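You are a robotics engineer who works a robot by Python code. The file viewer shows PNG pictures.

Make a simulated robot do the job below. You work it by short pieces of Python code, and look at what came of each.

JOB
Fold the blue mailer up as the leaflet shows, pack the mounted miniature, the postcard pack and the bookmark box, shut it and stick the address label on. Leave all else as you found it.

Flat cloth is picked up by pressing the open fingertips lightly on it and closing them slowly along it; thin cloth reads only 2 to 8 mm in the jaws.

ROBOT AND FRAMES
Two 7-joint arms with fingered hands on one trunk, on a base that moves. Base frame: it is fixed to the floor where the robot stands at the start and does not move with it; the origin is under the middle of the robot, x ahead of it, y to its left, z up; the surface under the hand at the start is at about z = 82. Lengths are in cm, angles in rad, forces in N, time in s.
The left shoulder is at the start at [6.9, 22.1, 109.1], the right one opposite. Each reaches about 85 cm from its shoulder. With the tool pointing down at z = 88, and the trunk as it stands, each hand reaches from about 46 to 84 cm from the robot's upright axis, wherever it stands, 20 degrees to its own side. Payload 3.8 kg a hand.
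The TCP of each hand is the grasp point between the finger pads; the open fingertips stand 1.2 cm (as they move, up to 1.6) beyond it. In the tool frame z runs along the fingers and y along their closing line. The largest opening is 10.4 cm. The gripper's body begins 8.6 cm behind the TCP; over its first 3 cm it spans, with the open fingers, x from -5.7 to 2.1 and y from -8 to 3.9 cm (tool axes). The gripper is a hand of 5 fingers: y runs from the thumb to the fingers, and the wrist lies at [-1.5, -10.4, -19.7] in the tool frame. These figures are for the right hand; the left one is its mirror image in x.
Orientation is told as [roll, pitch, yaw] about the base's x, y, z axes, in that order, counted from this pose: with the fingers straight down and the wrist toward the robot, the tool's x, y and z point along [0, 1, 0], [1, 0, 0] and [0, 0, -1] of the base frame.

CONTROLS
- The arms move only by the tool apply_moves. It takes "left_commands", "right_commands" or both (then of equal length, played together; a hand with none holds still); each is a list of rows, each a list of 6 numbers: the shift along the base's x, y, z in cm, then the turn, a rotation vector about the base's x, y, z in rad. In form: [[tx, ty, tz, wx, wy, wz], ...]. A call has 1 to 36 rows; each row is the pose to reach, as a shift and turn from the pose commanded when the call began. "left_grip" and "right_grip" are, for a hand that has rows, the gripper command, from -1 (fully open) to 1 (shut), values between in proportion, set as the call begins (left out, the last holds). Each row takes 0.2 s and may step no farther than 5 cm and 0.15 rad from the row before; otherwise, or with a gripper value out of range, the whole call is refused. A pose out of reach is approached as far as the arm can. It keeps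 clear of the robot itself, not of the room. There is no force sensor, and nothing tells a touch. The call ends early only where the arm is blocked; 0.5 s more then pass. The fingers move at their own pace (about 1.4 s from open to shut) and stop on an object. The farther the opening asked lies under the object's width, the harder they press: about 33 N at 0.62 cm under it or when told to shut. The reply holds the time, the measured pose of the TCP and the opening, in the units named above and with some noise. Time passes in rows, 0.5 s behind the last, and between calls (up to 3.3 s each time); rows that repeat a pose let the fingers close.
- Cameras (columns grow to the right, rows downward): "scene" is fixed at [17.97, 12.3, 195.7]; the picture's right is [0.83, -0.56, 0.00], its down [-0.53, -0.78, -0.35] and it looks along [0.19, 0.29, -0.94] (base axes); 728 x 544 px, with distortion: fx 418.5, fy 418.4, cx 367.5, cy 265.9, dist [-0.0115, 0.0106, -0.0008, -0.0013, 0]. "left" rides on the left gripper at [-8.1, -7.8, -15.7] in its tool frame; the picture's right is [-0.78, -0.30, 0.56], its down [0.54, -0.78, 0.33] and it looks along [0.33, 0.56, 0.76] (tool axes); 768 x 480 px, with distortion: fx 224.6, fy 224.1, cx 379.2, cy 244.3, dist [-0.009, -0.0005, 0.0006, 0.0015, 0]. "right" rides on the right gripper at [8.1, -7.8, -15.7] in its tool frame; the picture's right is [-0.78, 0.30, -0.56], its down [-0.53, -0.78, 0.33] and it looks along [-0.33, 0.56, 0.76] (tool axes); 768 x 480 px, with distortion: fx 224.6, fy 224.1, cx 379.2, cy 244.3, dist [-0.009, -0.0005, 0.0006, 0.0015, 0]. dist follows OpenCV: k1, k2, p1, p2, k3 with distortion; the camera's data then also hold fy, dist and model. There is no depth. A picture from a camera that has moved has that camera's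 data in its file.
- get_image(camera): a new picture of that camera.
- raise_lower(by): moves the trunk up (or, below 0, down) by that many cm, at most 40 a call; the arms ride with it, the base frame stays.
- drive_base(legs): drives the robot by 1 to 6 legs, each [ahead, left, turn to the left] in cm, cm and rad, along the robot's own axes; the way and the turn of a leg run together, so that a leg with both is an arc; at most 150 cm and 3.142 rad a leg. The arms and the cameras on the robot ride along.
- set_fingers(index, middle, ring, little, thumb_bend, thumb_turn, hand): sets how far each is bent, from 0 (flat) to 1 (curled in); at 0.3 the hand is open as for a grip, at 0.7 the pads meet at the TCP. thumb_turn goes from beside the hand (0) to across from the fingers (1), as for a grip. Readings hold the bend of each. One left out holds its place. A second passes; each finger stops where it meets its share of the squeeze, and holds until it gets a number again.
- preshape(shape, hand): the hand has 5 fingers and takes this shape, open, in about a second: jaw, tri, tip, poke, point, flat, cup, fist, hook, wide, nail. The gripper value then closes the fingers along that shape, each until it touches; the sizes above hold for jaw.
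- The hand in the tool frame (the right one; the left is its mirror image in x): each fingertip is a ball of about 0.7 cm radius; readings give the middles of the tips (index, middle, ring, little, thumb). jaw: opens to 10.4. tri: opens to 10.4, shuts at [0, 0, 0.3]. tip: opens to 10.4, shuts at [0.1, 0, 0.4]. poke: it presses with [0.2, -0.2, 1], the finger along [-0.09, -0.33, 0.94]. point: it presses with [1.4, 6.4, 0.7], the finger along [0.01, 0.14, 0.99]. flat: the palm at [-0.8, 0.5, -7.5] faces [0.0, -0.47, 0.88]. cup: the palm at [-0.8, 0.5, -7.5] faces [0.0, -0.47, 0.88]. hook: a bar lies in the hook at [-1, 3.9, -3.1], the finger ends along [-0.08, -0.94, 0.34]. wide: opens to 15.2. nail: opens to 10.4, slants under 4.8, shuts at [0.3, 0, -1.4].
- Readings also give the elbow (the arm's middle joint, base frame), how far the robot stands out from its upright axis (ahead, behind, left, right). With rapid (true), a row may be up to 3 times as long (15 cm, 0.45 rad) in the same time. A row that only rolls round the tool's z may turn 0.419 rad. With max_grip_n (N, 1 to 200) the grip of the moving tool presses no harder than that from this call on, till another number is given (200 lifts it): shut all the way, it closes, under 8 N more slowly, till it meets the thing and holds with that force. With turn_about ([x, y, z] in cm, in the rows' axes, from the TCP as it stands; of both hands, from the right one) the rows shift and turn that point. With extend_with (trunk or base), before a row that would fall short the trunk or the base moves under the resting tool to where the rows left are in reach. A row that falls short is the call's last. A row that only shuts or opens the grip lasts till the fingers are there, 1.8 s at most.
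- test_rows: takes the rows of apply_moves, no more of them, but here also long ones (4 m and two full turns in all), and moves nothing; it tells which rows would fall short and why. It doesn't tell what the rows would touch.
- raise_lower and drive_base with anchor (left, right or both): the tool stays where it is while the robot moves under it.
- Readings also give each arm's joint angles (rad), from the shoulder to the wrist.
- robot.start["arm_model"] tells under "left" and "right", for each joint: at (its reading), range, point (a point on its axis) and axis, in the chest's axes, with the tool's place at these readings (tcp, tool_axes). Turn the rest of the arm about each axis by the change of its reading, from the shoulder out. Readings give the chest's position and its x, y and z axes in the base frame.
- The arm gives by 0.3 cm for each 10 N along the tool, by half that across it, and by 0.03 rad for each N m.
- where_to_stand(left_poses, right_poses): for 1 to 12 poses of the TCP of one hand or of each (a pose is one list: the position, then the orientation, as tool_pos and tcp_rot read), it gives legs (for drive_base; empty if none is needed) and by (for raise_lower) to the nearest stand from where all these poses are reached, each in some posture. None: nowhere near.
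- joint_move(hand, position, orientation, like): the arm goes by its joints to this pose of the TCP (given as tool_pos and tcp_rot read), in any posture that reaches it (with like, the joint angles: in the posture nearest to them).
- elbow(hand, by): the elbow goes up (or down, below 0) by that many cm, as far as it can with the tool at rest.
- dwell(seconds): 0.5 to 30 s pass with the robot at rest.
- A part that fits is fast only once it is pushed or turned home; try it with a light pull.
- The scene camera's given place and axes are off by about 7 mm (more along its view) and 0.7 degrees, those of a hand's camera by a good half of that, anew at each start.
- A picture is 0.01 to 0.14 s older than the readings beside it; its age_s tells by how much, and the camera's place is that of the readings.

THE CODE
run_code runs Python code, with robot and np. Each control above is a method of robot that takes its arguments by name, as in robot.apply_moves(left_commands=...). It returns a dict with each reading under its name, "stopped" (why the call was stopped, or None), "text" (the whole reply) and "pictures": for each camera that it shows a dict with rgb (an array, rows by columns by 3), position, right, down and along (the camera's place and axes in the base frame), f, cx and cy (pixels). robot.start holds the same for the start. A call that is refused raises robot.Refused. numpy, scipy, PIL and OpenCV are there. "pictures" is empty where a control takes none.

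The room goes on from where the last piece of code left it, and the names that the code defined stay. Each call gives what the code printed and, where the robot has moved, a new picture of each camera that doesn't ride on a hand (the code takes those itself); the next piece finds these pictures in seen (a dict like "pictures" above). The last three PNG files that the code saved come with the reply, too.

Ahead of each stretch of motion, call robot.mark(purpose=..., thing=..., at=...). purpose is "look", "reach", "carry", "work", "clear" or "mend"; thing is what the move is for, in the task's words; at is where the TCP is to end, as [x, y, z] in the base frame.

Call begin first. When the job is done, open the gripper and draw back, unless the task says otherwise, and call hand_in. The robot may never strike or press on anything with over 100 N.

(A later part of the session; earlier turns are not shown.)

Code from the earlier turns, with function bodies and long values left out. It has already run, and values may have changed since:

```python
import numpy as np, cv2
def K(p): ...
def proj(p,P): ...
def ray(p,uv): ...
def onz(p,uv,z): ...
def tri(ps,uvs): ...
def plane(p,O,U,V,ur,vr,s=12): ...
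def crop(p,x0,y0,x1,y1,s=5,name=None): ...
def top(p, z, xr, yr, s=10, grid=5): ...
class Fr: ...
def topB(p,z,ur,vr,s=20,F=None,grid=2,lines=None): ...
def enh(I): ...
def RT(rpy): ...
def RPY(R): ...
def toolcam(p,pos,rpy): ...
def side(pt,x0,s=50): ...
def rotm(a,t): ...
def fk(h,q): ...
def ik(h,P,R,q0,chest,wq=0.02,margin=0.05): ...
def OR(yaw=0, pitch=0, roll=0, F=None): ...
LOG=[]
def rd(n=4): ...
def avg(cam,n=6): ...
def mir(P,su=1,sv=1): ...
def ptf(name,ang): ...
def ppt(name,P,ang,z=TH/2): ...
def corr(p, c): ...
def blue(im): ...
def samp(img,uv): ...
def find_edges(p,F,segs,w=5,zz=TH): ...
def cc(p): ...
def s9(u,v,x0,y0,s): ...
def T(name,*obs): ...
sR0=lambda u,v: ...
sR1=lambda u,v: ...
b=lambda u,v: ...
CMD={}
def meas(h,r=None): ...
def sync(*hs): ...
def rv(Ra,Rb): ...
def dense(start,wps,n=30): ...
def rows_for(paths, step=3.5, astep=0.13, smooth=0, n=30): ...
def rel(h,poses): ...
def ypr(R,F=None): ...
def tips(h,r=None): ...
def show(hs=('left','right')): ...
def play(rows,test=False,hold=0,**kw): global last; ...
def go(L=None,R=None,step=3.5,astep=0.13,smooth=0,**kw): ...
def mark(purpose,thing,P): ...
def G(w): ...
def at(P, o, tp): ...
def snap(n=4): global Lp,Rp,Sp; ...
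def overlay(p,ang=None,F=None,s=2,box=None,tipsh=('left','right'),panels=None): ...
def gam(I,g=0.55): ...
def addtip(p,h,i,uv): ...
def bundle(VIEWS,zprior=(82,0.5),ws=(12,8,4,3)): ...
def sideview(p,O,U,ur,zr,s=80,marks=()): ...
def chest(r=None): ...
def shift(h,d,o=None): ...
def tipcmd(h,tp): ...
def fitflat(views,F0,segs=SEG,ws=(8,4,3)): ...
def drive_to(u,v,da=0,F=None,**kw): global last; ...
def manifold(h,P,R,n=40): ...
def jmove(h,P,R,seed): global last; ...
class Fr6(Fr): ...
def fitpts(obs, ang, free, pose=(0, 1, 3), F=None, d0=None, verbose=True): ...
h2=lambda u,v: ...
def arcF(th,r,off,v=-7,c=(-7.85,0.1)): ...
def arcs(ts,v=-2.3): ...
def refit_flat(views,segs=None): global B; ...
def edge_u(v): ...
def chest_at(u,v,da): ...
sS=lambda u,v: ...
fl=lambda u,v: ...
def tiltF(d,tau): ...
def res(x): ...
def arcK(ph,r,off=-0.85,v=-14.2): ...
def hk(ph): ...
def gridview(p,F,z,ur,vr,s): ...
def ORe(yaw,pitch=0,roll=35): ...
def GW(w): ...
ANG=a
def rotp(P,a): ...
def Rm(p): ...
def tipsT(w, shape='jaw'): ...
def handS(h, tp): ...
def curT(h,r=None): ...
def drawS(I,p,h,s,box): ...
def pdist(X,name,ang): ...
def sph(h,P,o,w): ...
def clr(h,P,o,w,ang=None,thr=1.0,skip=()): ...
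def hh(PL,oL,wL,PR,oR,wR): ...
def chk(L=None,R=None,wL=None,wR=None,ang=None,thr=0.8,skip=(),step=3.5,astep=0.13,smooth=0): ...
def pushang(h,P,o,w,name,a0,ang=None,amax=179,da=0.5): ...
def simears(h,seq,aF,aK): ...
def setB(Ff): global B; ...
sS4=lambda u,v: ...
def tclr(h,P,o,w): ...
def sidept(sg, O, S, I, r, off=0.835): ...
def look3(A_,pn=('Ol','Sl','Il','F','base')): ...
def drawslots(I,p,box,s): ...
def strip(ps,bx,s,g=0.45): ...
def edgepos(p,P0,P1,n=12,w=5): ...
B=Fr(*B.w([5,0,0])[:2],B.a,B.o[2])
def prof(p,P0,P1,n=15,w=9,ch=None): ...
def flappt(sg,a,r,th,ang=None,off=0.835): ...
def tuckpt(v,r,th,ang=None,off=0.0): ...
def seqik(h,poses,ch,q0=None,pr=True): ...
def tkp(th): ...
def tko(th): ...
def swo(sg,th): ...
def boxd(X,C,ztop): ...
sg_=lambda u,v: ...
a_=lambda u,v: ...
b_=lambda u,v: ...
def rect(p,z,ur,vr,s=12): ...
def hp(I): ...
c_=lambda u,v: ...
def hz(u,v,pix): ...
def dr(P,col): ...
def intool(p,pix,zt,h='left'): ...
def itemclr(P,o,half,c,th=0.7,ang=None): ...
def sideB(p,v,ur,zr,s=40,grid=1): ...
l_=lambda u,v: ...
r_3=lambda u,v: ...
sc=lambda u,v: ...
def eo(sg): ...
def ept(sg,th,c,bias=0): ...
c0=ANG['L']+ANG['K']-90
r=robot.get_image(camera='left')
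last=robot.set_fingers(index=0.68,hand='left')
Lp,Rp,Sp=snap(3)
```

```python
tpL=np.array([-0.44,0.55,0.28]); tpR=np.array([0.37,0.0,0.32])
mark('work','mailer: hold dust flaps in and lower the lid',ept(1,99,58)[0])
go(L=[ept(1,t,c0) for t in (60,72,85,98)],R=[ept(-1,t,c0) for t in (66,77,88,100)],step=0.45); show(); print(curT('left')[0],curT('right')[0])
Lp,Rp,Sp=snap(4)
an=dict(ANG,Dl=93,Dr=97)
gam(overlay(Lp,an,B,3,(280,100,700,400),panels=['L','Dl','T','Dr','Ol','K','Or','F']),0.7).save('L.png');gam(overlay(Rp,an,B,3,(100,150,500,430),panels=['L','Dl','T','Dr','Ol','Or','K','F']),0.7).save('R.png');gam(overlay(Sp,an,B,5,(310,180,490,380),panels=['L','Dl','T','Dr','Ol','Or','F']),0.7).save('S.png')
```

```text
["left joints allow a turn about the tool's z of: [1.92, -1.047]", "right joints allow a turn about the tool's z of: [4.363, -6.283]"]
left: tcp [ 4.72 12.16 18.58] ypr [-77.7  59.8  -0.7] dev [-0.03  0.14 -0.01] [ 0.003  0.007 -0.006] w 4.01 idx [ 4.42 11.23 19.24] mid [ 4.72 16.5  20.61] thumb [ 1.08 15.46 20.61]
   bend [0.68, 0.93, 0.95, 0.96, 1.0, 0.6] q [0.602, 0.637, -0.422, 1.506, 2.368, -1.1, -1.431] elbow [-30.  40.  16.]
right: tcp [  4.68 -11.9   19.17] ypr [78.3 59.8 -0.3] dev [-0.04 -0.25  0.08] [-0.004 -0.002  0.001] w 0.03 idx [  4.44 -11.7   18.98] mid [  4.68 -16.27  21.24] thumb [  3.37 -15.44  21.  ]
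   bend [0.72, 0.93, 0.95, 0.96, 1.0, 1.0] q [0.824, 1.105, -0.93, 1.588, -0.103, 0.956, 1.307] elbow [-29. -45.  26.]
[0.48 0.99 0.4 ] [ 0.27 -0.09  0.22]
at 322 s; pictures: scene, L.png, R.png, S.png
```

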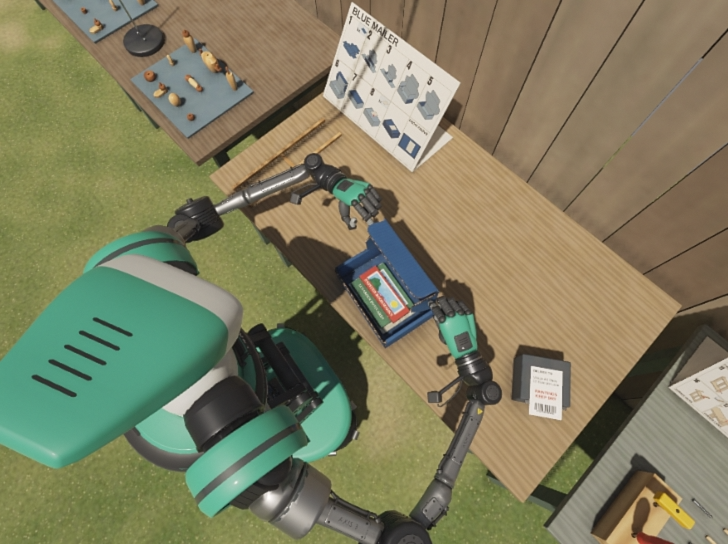

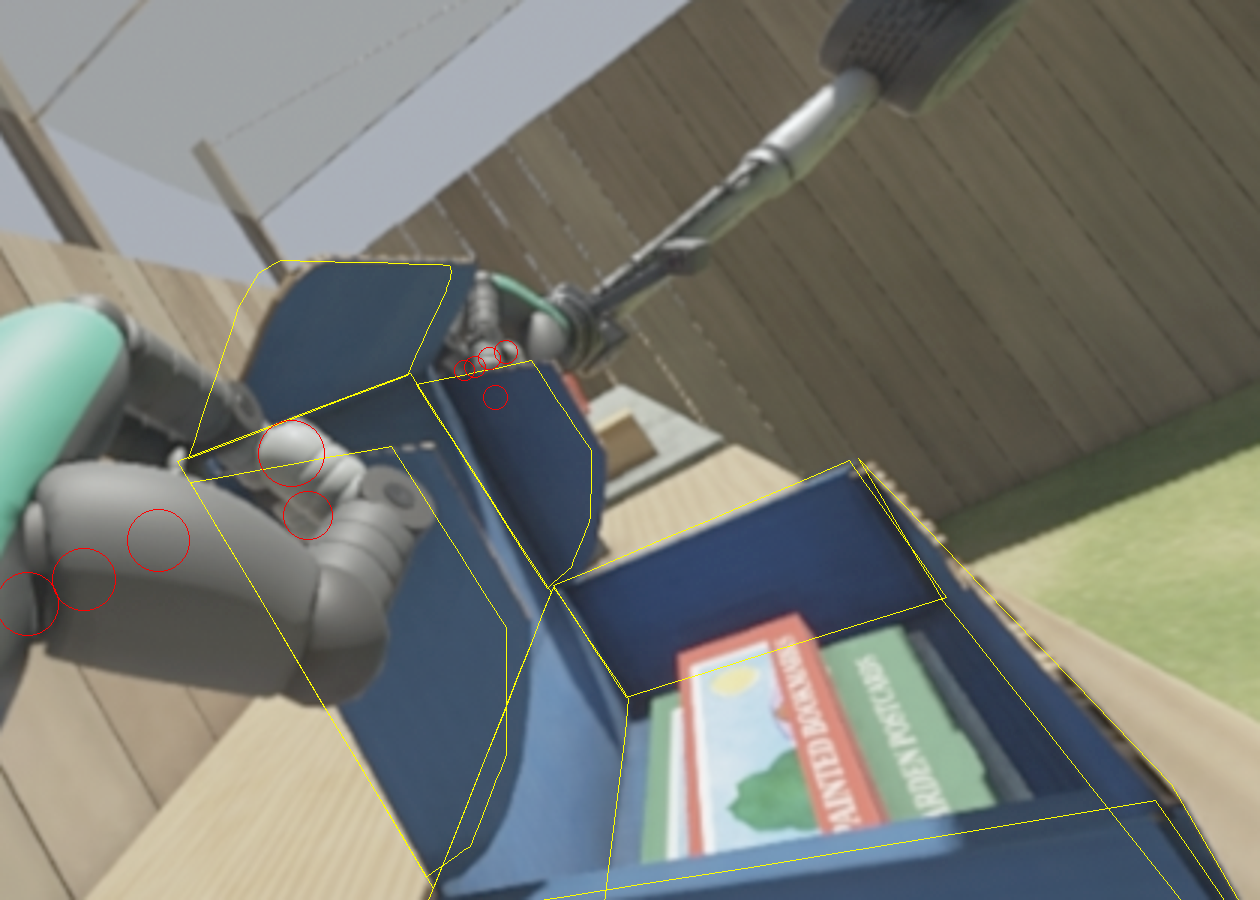

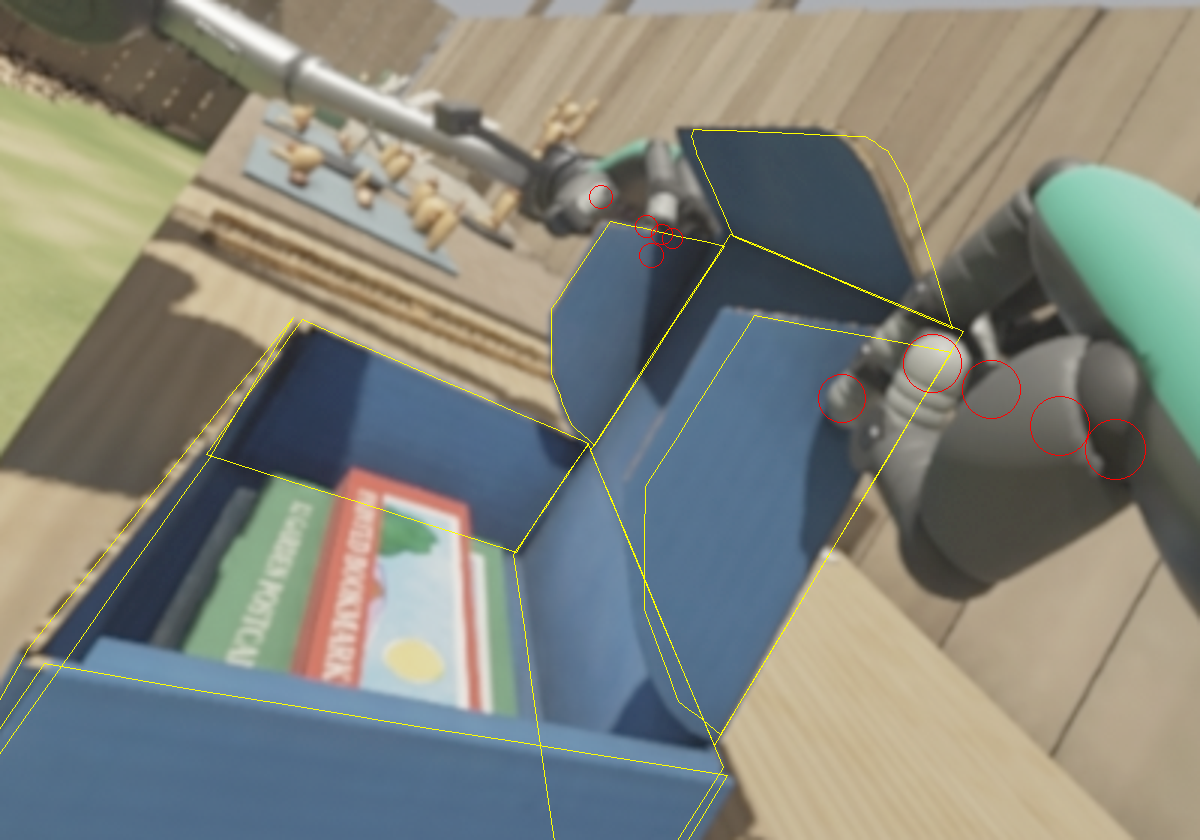

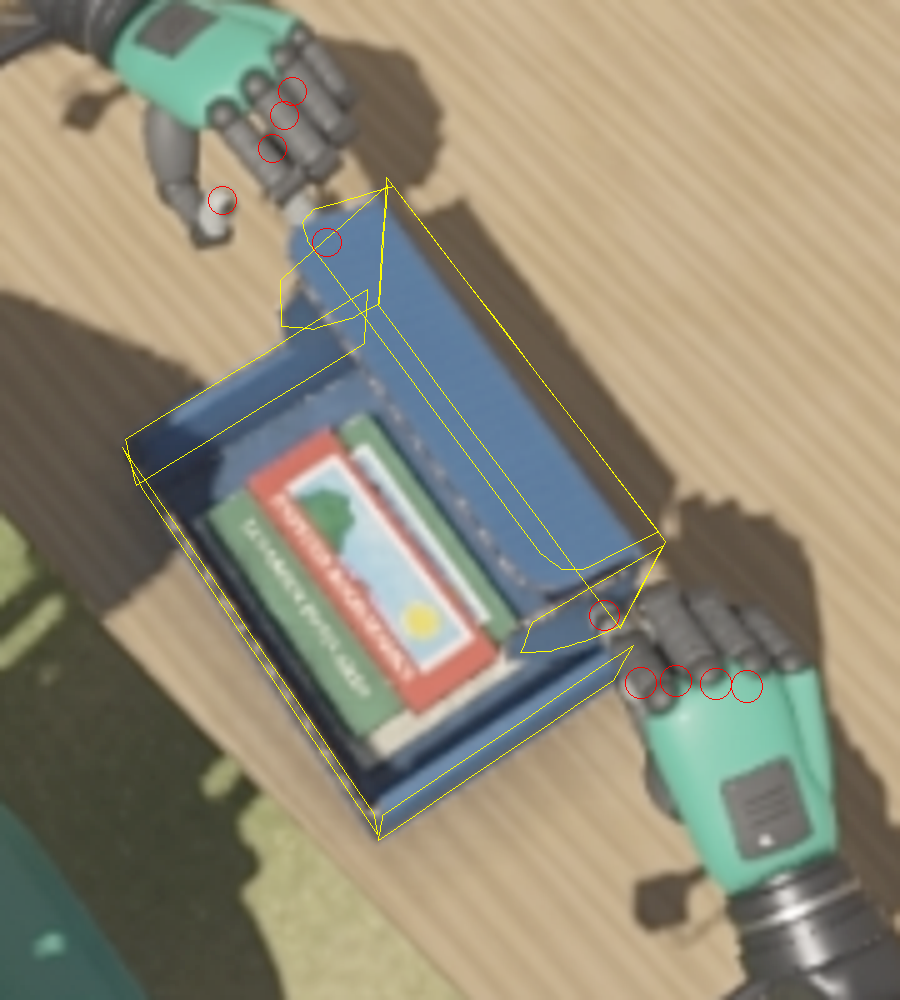

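```python
obs=[(Lp,'Dl',(27.4,17.6),l_(435,443)),(Lp,'Dr',(27.4,-17.6),l_(557,362)),(Lp,'T',(37.3,-9.6),l_(475,262)),(Lp,'Dl',(21.7,17.6),l_(528,618)),
(Rp,'Dr',(27.4,-17.6),r_3(722,308)),(Rp,'Dr',(21.7,-17.6),r_3(622,482)),(Rp,'Dl',(27.4,17.6),r_3(607,222)),(Rp,'T',(37.3,9.6),r_3(678,128)),(Sp,'L',(30.6,-11.05),sc(645,563))]
_,a1=fitpts(obs,dict(ANG,Dl=97,Dr=97,L=5),['L','Dl','Dr'],pose=())
for h,k in (('left','Dl'),('right','Dr')):
    Rq,t=ptf(k,a1); print(h,np.round((B.l(tips(h)[0])-t)@Rq,2))
gam(overlay(Sp,a1,B,5,(310,180,490,380),panels=['L','Dl','T','Dr','Ol','Or','F']),0.7).save('S.png')
```

```text
pose [0. 0. 0. 0. 0. 0.] {'L': 5.1, 'Dl': 105.3, 'Dr': 103.5} res [-1.2 -1.2 -4.2  0.3 -0.3 -0.2  0.7 -0.5 -0.5  1.3  0.4  1.  -1.6  1.4 -2.6 -0.8  0.6 -2. ]
left [27.16 13.53 -0.82]
right [ 26.9  -13.45  -1.19]
at 322 s; pictures: S.png
```

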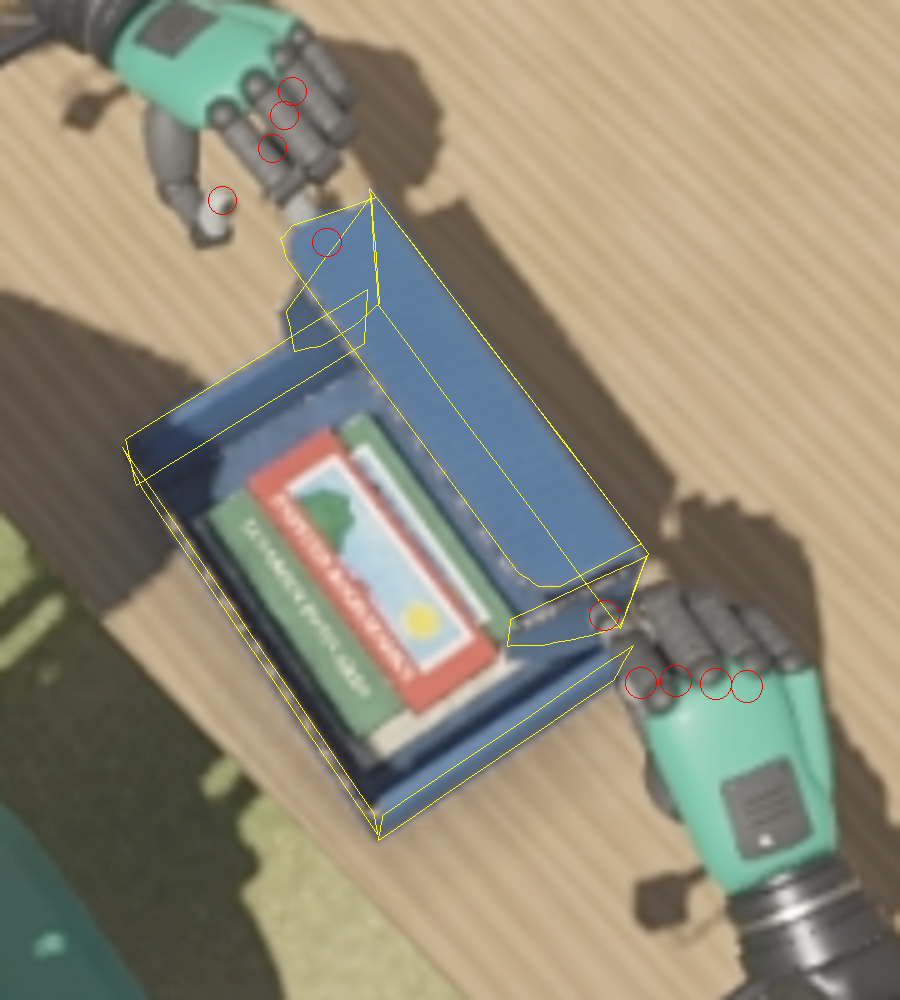

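```python
H=np.array([7.82,0,7.65]); cS=4.2
tipc={h:B.l(CMD[h][0])+B.R.T@CMD[h][1]@tp for h,tp in (('left',tpL),('right',tpR))}
def earc(h,c,bias=0.1,out=0):
    sg=1 if h=='left' else -1; d=tipc[h]-H; rho=np.hypot(d[0],d[2])-bias; a=np.arctan2(-d[0],d[2])+np.radians(c-cS)
    return at([H[0]-rho*np.sin(a),d[1]+sg*out,H[2]+rho*np.cos(a)],eo(sg),tpL if sg>0 else tpR)
cs=(12,20,28,36)
go(L=[earc('left',c) for c in cs],R=[earc('right',c) for c in cs],step=0.8); show()
Lp,Rp,Sp=snap(3)
an=dict(ANG,Dl=102,Dr=102,L=35,K=90)
gam(overlay(Lp,an,B,3,(280,130,700,430),panels=['L','Dl','T','Dr','Ol','K','Or','F']),0.7).save('L.png');gam(overlay(Rp,an,B,3,(100,150,500,430),panels=['L','Dl','T','Dr','Ol','Or','K','F']),0.7).save('R.png');gam(overlay(Sp,an,B,5,(310,180,490,380),panels=['L','Dl','T','Dr','Ol','Or','F']),0.7).save('S.png')
```

```text
["left joints allow a turn about the tool's z of: [2.094, -1.047]", "right joints allow a turn about the tool's z of: [1.047, -4.712]"]
left: tcp [-0.84 12.03 15.04] ypr [-77.6  59.9  -0.5] dev [-0.23  0.02 -0.  ] [0.    0.004 0.001] w 3.98 idx [-1.25 11.11 15.62] mid [-0.87 16.38 17.06] thumb [-4.51 15.32 17.06]
   bend [0.69, 0.93, 0.95, 0.96, 1.0, 0.6] q [0.37, 0.702, -0.361, 1.677, 2.4, -1.058, -1.517] elbow [-36.  42.  14.]
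right: tcp [ -0.65 -11.74  15.45] ypr [78.5 59.9 -0.4] dev [-0.01 -0.1  -0.08] [-0.003 -0.003  0.003] w 0.03 idx [ -0.75 -11.42  15.38] mid [ -0.65 -16.12  17.51] thumb [ -2.   -15.27  17.18]
   bend [0.71, 0.93, 0.95, 0.96, 1.0, 1.0] q [0.632, 1.211, -0.904, 1.744, -0.003, 0.925, 1.124] elbow [-32. -47.  26.]
at 324 s; pictures: scene, L.png, R.png, S.png
```

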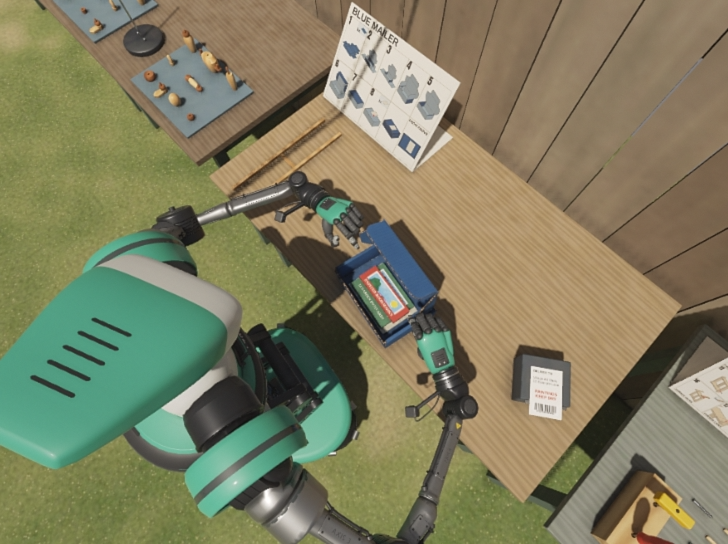

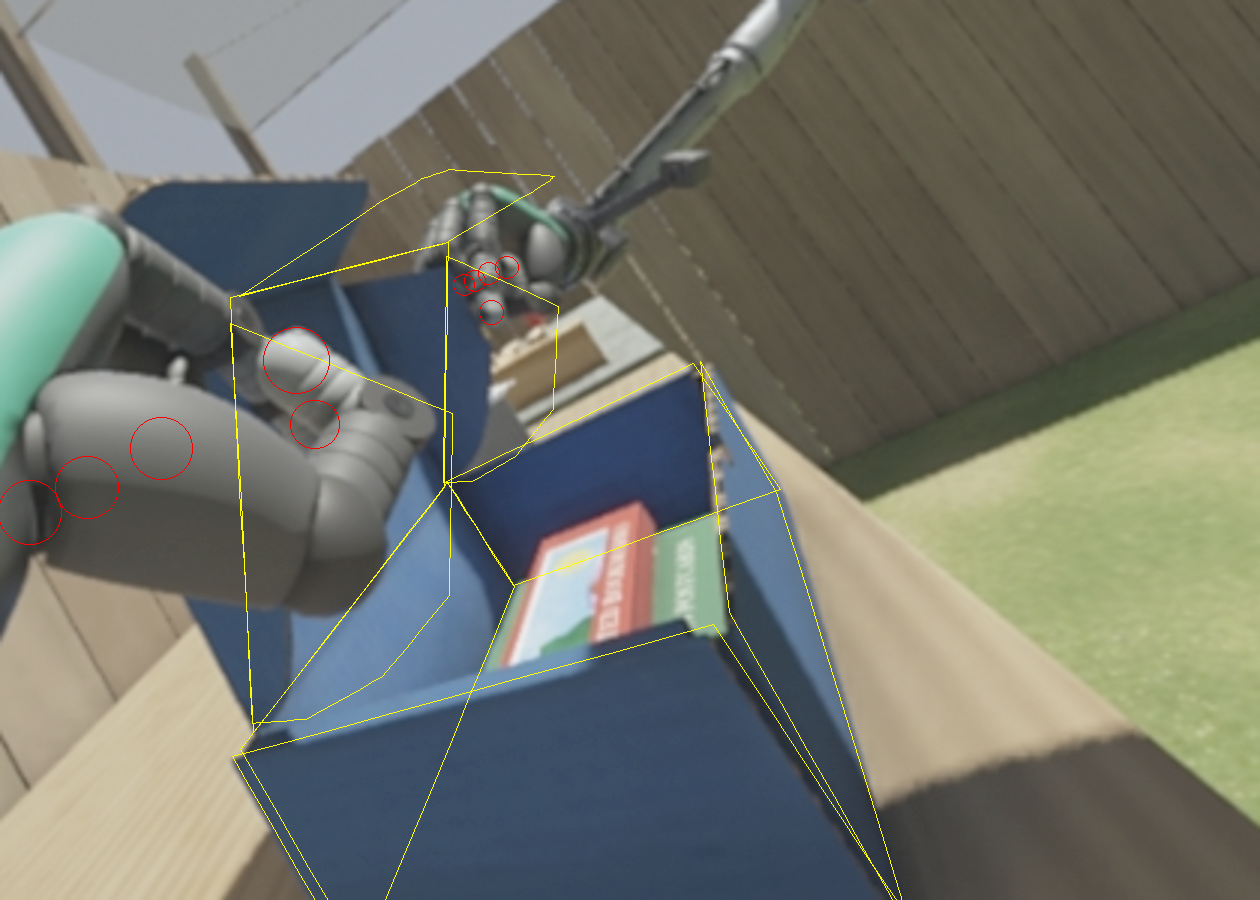

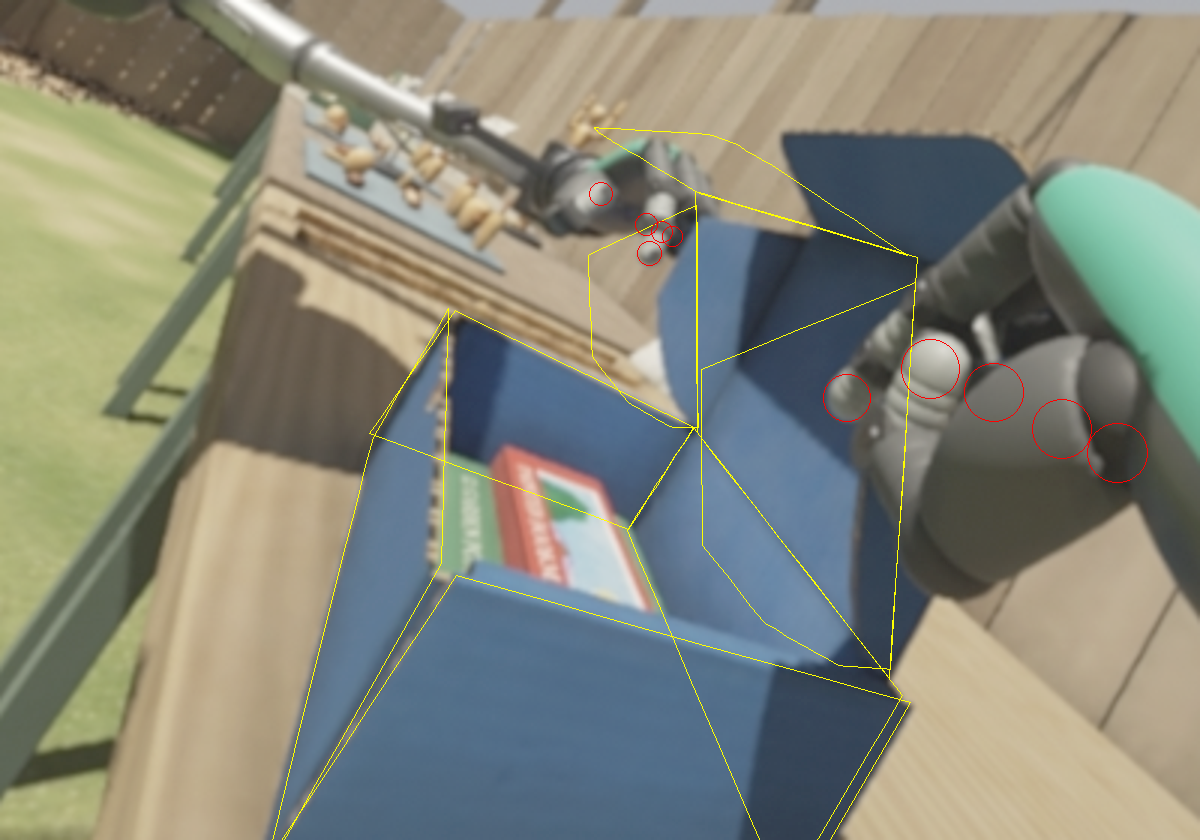

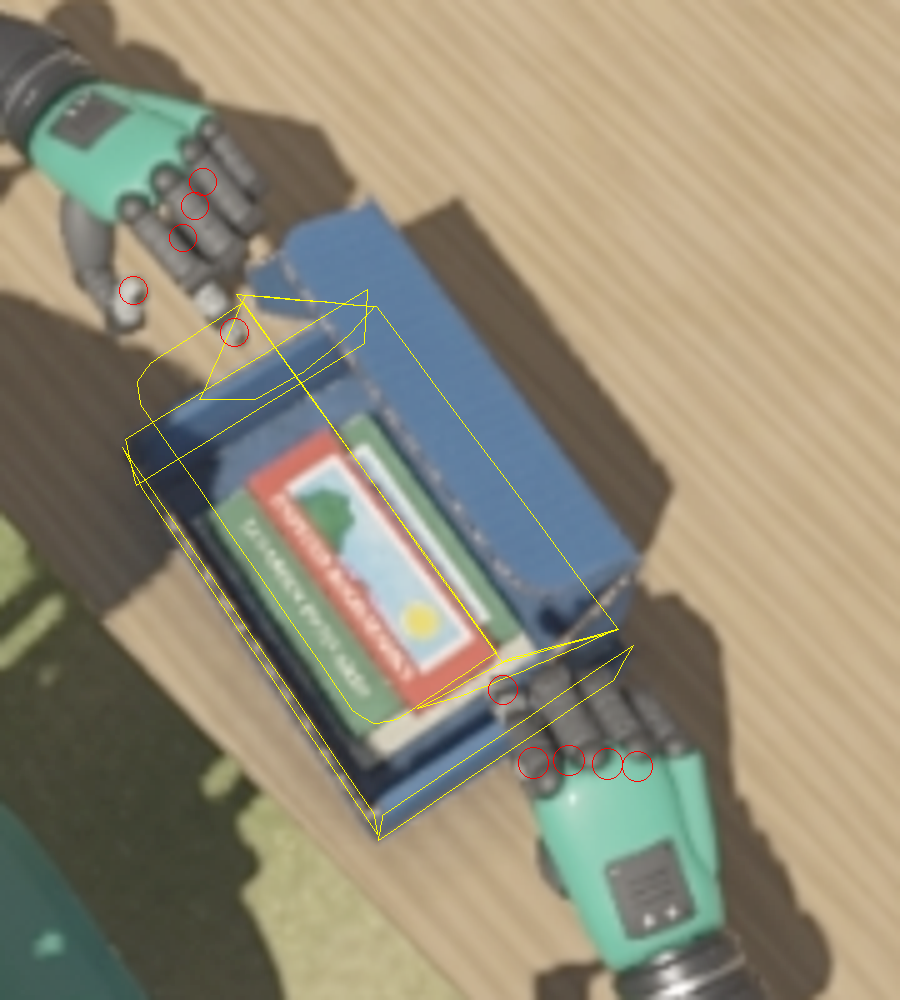

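```python
mark('mend','mailer: lid, after the fingertips slid off',[2,18,18])
def eo(sg): return OR(-sg*88,60,0)
go(L=[shift('left',[-0.8,3.5,0.3]),([1.5,19.0,18],eo(1))],R=[shift('right',[-0.8,-3.5,0.3]),([1.5,-19.0,18],eo(-1))],step=2.2,smooth=6)
last=robot.set_fingers(ring=0.42,hand='left'); LOG.append(last)
last=robot.set_fingers(ring=0.42,hand='right'); LOG.append(last); show(); print(curT('left'),curT('right'))
Lp,Rp,Sp=snap(4)
an=dict(ANG,Dl=66,Dr=68,L=6,K=90)
gam(overlay(Lp,an,B,3,(280,100,700,400),panels=['L','Dl','T','Dr','Ol','K','Or','F']),0.7).save('L.png');gam(overlay(Rp,an,B,3,(100,150,500,430),panels=['L','Dl','T','Dr','Ol','Or','K','F']),0.7).save('R.png');gam(overlay(Sp,an,B,5,(300,160,500,380),panels=['L','Dl','T','Dr','Ol','Or','F']),0.7).save('S.png')
```

```text
["left joints allow a turn about the tool's z of: [1.571, -1.396]", "right joints allow a turn about the tool's z of: [1.396, -4.363]"]
left: tcp [ 1.24 19.02 17.9 ] ypr [-87.8  60.1  -0.1] dev [-0.26  0.02 -0.1 ] [-0.002  0.001  0.003] w 3.99 idx [ 0.78 18.13 18.52] mid [ 1.95 23.31 19.91] thumb [-1.82 22.9  19.9 ]
   bend [0.69, 0.93, 0.77, 0.96, 1.0, 0.6] q [0.621, 0.703, -0.377, 1.351, 2.471, -1.438, -1.482] elbow [-31.  42.  17.]
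right: tcp [  1.2  -19.09  17.91] ypr [87.9 60.   0.1] dev [-0.3  -0.09 -0.09] [ 0.001  0.    -0.001] w 2.82 idx [  0.9  -19.04  17.66] mid [  1.96 -23.41  19.96] thumb [  0.46 -22.77  19.77]
   bend [0.72, 0.93, 0.75, 0.96, 1.0, 1.0] q [0.799, 1.141, -0.902, 1.407, -0.124, 1.342, 1.332] elbow [-30. -46.  26.]
[[ 0.49  0.97  0.45]
 [-0.87 -0.38 -4.7 ]
 [-2.72  0.68 -2.46]
 [-3.71 -0.8  -6.09]
 [ 2.91 -0.26 -4.45]] [[ 0.3  -0.2   0.16]
 [-0.91 -0.37 -4.74]
 [-2.65  0.92 -2.09]
 [-3.66 -0.84 -6.17]
 [ 0.61 -0.24 -4.14]]
at 328 s; pictures: scene, L.png, R.png, S.png
```

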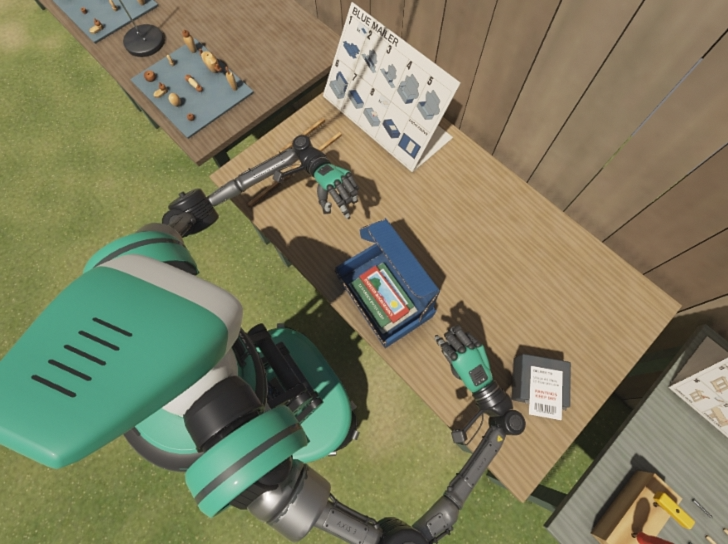

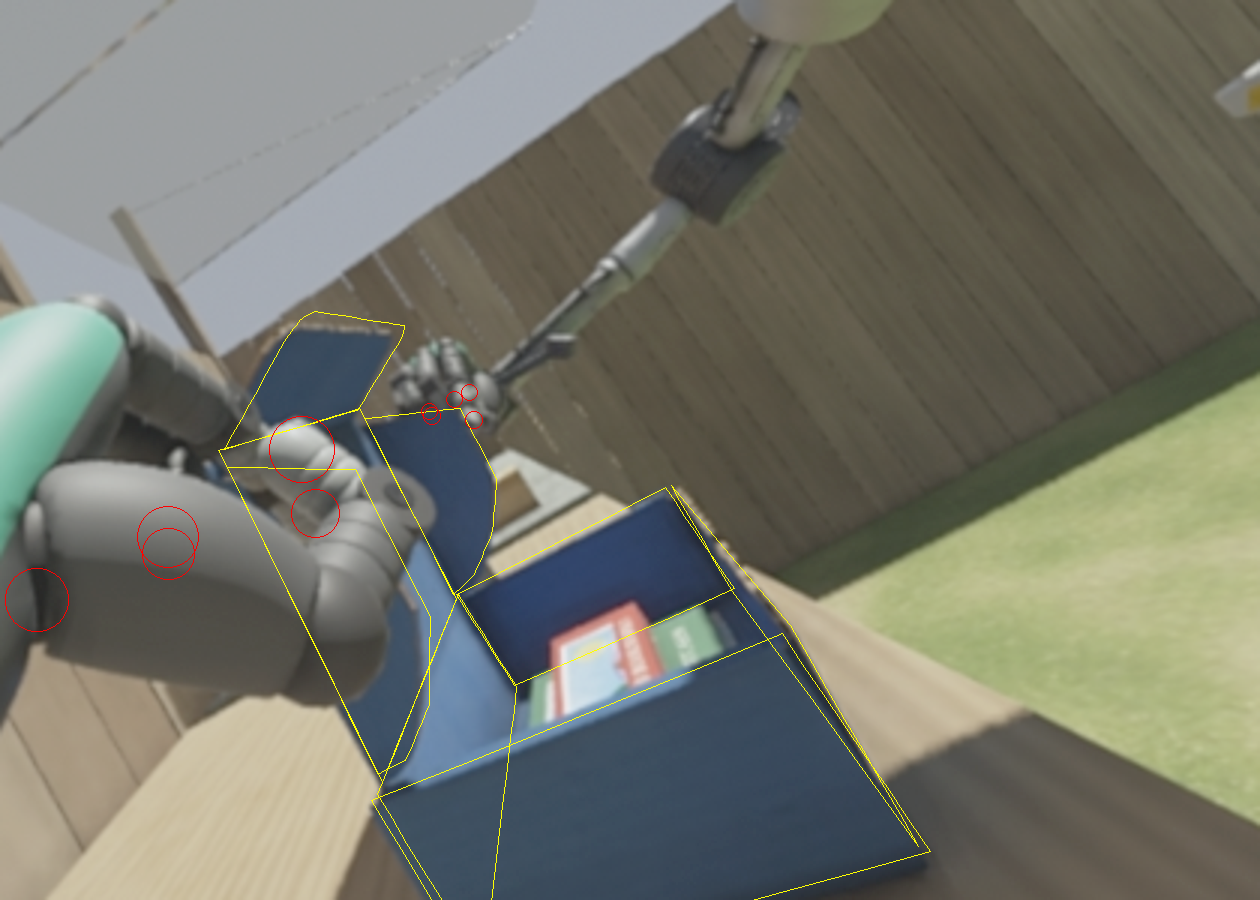

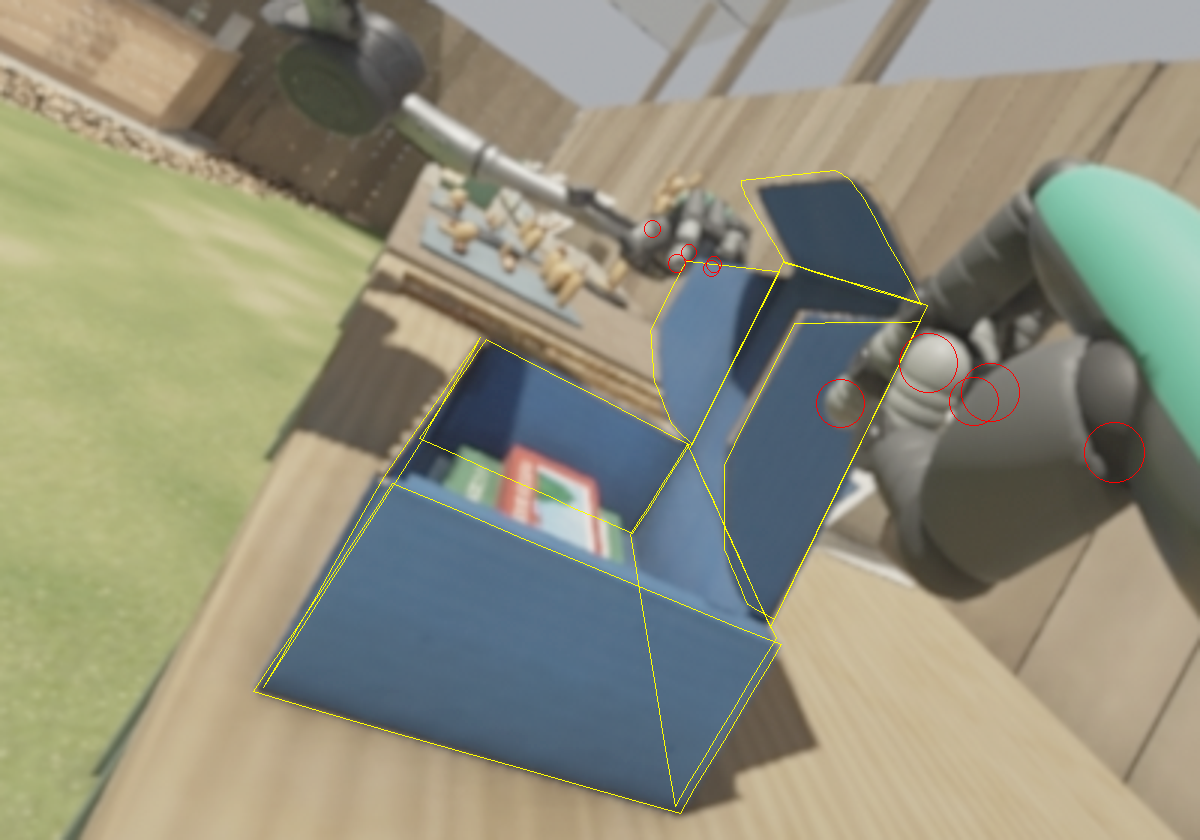

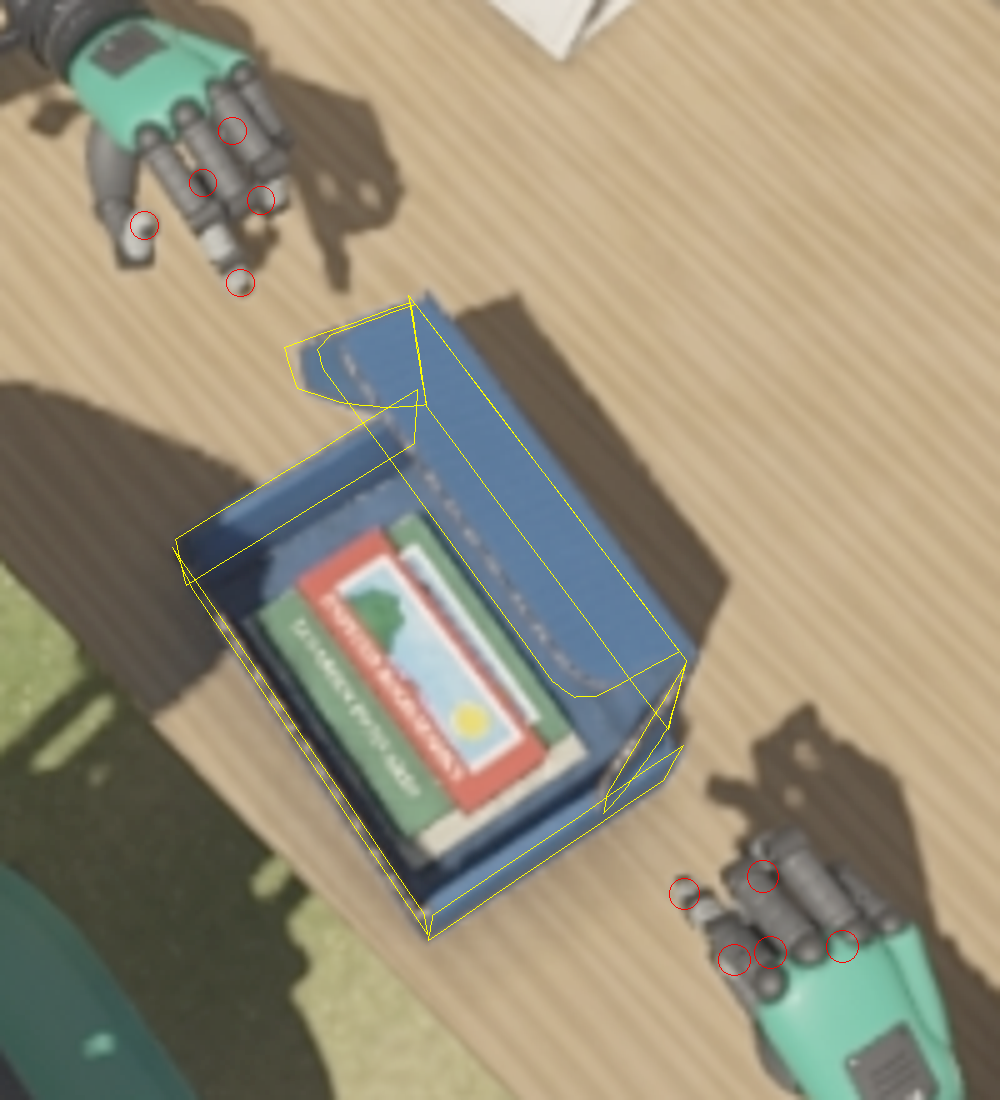

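```python
print(last['text'][:1200]); print(LOG[-2]['text'][:900])
Sp2=avg('scene',3); Rp2=avg('right',2)
strip([Sp,Sp2],(320,160,500,380),4,0.7).save('S.png')
strip([Rp,Rp2],(340,190,500,360),4,0.7).save('R.png')
```

```text
time_s: 328.2
left_tool_pos: [40.61, 57.02, 100.01]
left_tcp_rot: [-0.002, -1.049, -1.539]
left_grip_width: 3.99
left_shape: fingers
left_bend: [0.69, 0.93, 0.77, 0.96, 1.0, 0.6]
left_fingertips: [[-0.49, 0.97, 0.45], [0.87, -0.38, -4.7], [2.72, 0.68, -2.46], [3.71, -0.8, -6.09], [-2.91, -0.26, -4.45]]
left_joint angles: [0.621, 0.703, -0.377, 1.351, 2.471, -1.438, -1.482]
left_elbow: [8.86, 80.23, 99.34]
right_tool_pos: [40.29, 18.91, 100.02]
right_tcp_rot: [0.001, -1.048, 1.527]
right_grip_width: 2.82
right_shape: fingers
right_bend: [0.72, 0.93, 0.75, 0.96, 1.0, 1.0]
right_fingertips: [[0.3, -0.2, 0.16], [-0.91, -0.37, -4.74], [-2.65, 0.92, -2.09], [-3.66, -0.84, -6.17], [0.61, -0.24, -4.14]]
right_joint angles: [0.799, 1.141, -0.902, 1.407, -0.124, 1.342, 1.332]
right_elbow: [9.04, -7.78, 108.43]
trunk travel left (down, up): [-25.8, 19.9]
robot x, y, heading: [-7.33, 39.53, 0.044]
stands out: [55.1, 37.8, 47.2, 54.2]
chest position: [-7.32, 39.41, 118.48]
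chest axes: [[0.9936, 0.041, -0.1052], [-0.0412, 0.9991, 0.0], [0.1051, 0.0043, 0.9944]]
time_s: 326.9
left_tool_pos: [40.61, 57.02, 100.01]
left_tcp_rot: [-0.002, -1.049, -1.539]
left_grip_width: 3.99
left_shape: fingers
left_bend: [0.69, 0.93, 0.87, 0.96, 1.0, 0.6]
left_fingertips: [[-0.49, 0.97, 0.45], [0.87, -0.38, -4.7], [2.64, -0.44, -4.23], [3.71, -0.8, -6.09], [-2.91, -0.26, -4.45]]
left_joint angles: [0.621, 0.703, -0.377, 1.351, 2.471, -1.438, -1.482]
left_elbow: [8.86, 80.23, 99.34]
right_tool_pos: [40.29, 18.91, 100.02]
right_tcp_rot: [0.001, -1.048, 1.527]
right_grip_width: 0.03
right_shape: poke
right_bend: [0.71, 0.93, 0.95, 0.96, 1.0, 1.0]
right_fingertips: [[0.21, 0.06, 0.3], [-0.91, -0.37, -4.74], [-2.48, -0.69, -5.51], [-3.66, -0.84, -6.17], [0.61, -0.24, -4.14]]
right_joint angles: [0.799, 1.141, -0.902, 1.407, -0.124, 1.342, 1.332]
right_elbow: [9.04, -7.78, 108.43]
trunk travel left (down, up): [-25.8, 19.9]
robot x, y, heading: [-7.33, 39.53, 0.044]
st
at 328 s; pictures: S.png, R.png
```

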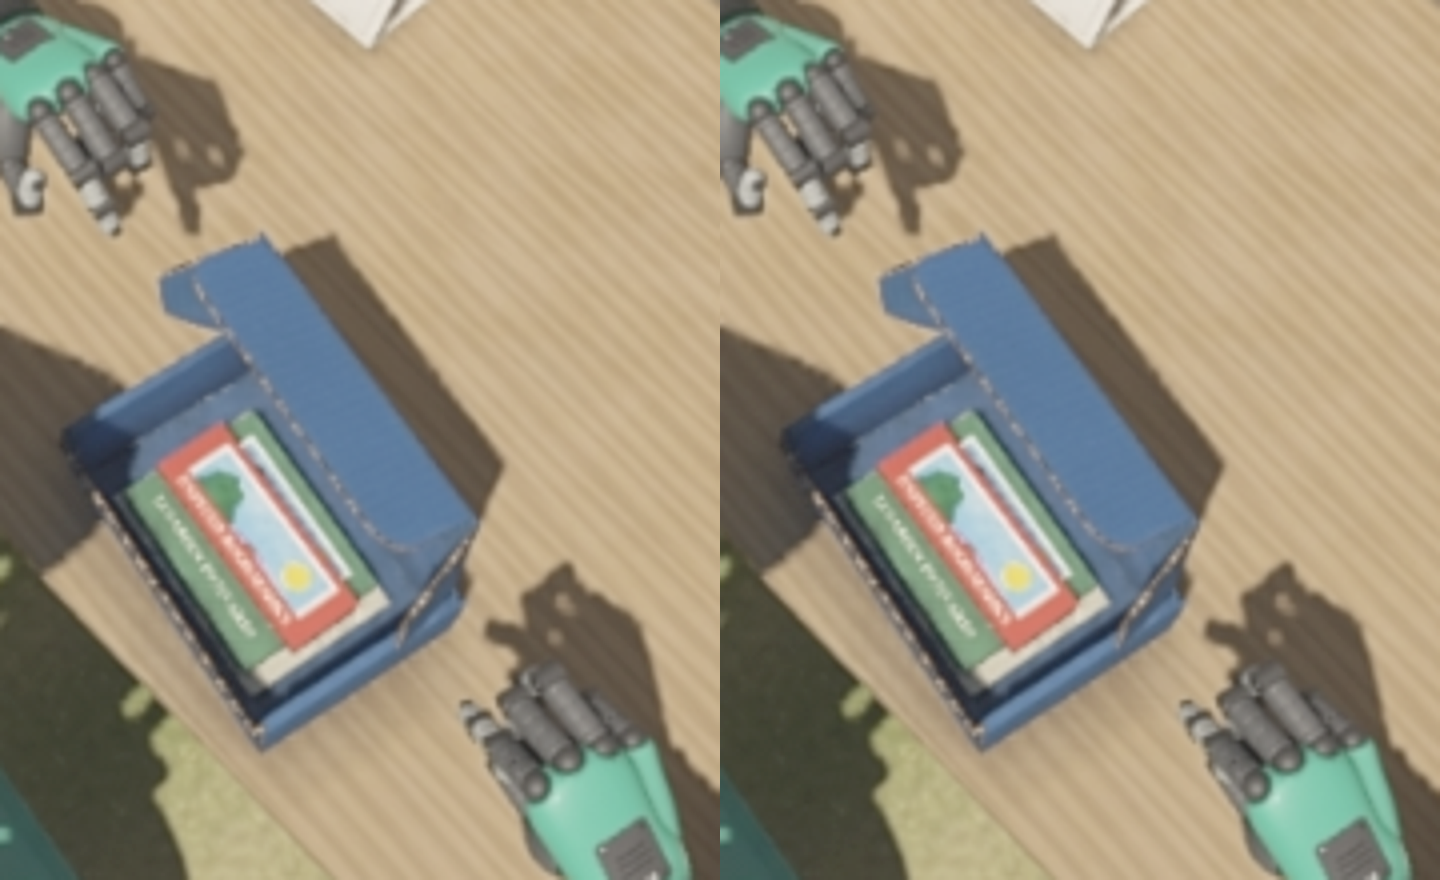

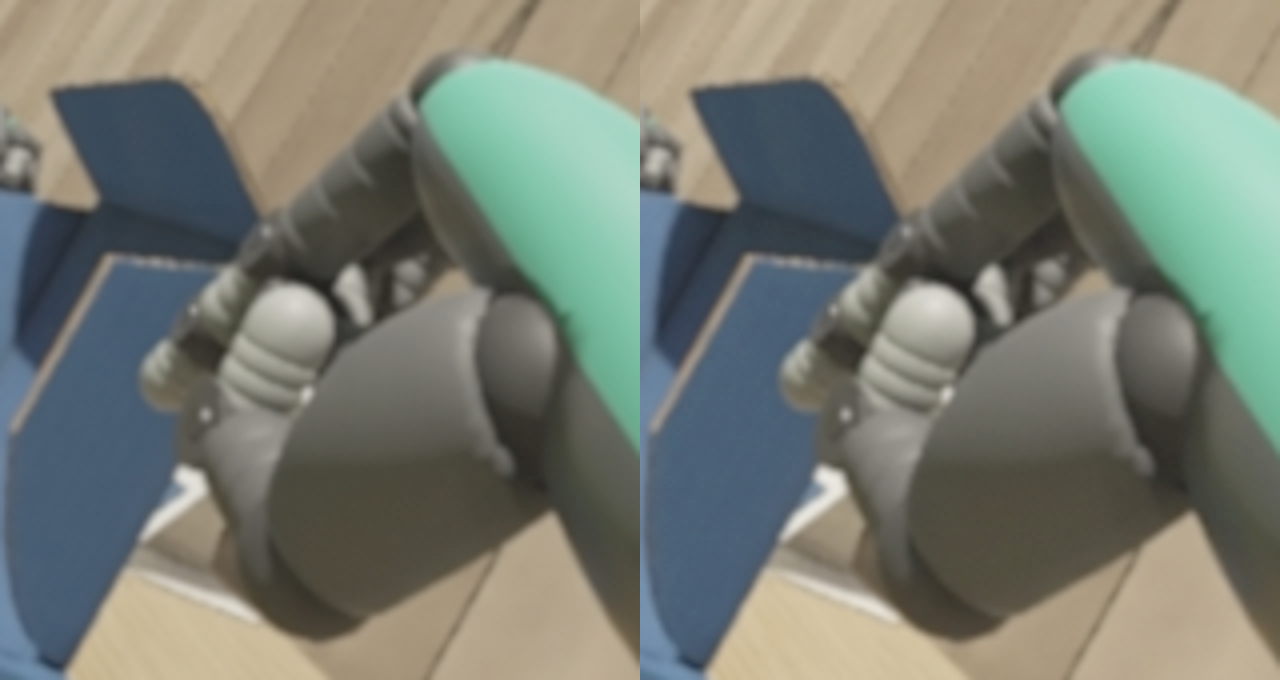

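```python
sc2=lambda u,v:s9(u,v,300,160,5)
obs=[(Sp,'L',(30.6,11.05),sc2(428,292)),(Sp,'L',(30.6,-11.05),sc2(700,655)),(Sp,'Dl',(27.4,17.6),sc2(301,346)),(Sp,'Dr',(27.4,-17.6),sc2(605,775)),
(Rp,'Dr',(27.4,-17.6),r_3(800,315)),(Rp,'Dr',(21.7,-17.6),r_3(730,438)),(Rp,'T',(37.3,9.6),r_3(757,188)),(Rp,'Dl',(27.4,17.6),r_3(692,265)),(Lp,'Dr',(27.4,-17.6),l_(458,412)),(Lp,'T',(37.3,-9.6),l_(393,333))]
_,a1=fitpts(obs,dict(ANG,K=89.5,Dl=66,Dr=68,L=4),['L','Dl','Dr','T'],pose=())
ANG.update(a1)
go(L=[([4.8,17.8,18.6],eo(1))],R=[([4.8,-17.5,19.0],eo(-1))],step=0.5,max_grip_n=200,hold=3); show(); print(curT('left'),curT('right'))
```

```text
pose [0. 0. 0. 0. 0. 0.] {'L': 3.6, 'Dl': 70.6, 'Dr': 76.4, 'T': 60.2} res [-1.  -1.2  0.4 -0.9 -0.8  0.3 -0.5 -0.8 -0.1  0.6 -1.5  3.7 -0.8 -0.   1.  -1.1 -2.1 -1.3 -0.8  0.1]
["left joints allow a turn about the tool's z of: [1.396, -1.396]", "right joints allow a turn about the tool's z of: [1.222, -4.538]"]
left: tcp [ 4.71 17.65 18.67] ypr [-87.8  60.1  -0.1] dev [-0.09 -0.15  0.07] [-0.002  0.001  0.003] w 3.99 idx [ 4.25 16.75 19.29] mid [ 5.42 21.94 20.68] thumb [ 1.65 21.52 20.67]
   bend [0.69, 0.93, 0.42, 0.96, 1.0, 0.6] q [0.754, 0.613, -0.422, 1.206, 2.419, -1.463, -1.475] elbow [-28.  40.  18.]
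right: tcp [  4.47 -17.68  18.87] ypr [88.  60.   0.1] dev [-0.33 -0.18 -0.13] [0.001 0.    0.001] w 2.82 idx [  4.17 -17.63  18.62] mid [  5.24 -22.    20.92] thumb [  3.74 -21.36  20.73]
   bend [0.72, 0.93, 0.42, 0.96, 1.0, 1.0] q [0.901, 1.025, -0.916, 1.286, -0.188, 1.351, 1.398] elbow [-27. -44.  25.]
[[ 0.49  0.97  0.45]
 [-0.87 -0.38 -4.7 ]
 [-2.71  4.43  0.02]
 [-3.71 -0.8  -6.09]
 [ 2.91 -0.26 -4.45]] [[ 0.3  -0.2   0.16]
 [-0.91 -0.37 -4.74]
 [-2.7   4.46  0.07]
 [-3.66 -0.84 -6.17]
 [ 0.61 -0.24 -4.14]]
at 331 s; pictures: scene
```

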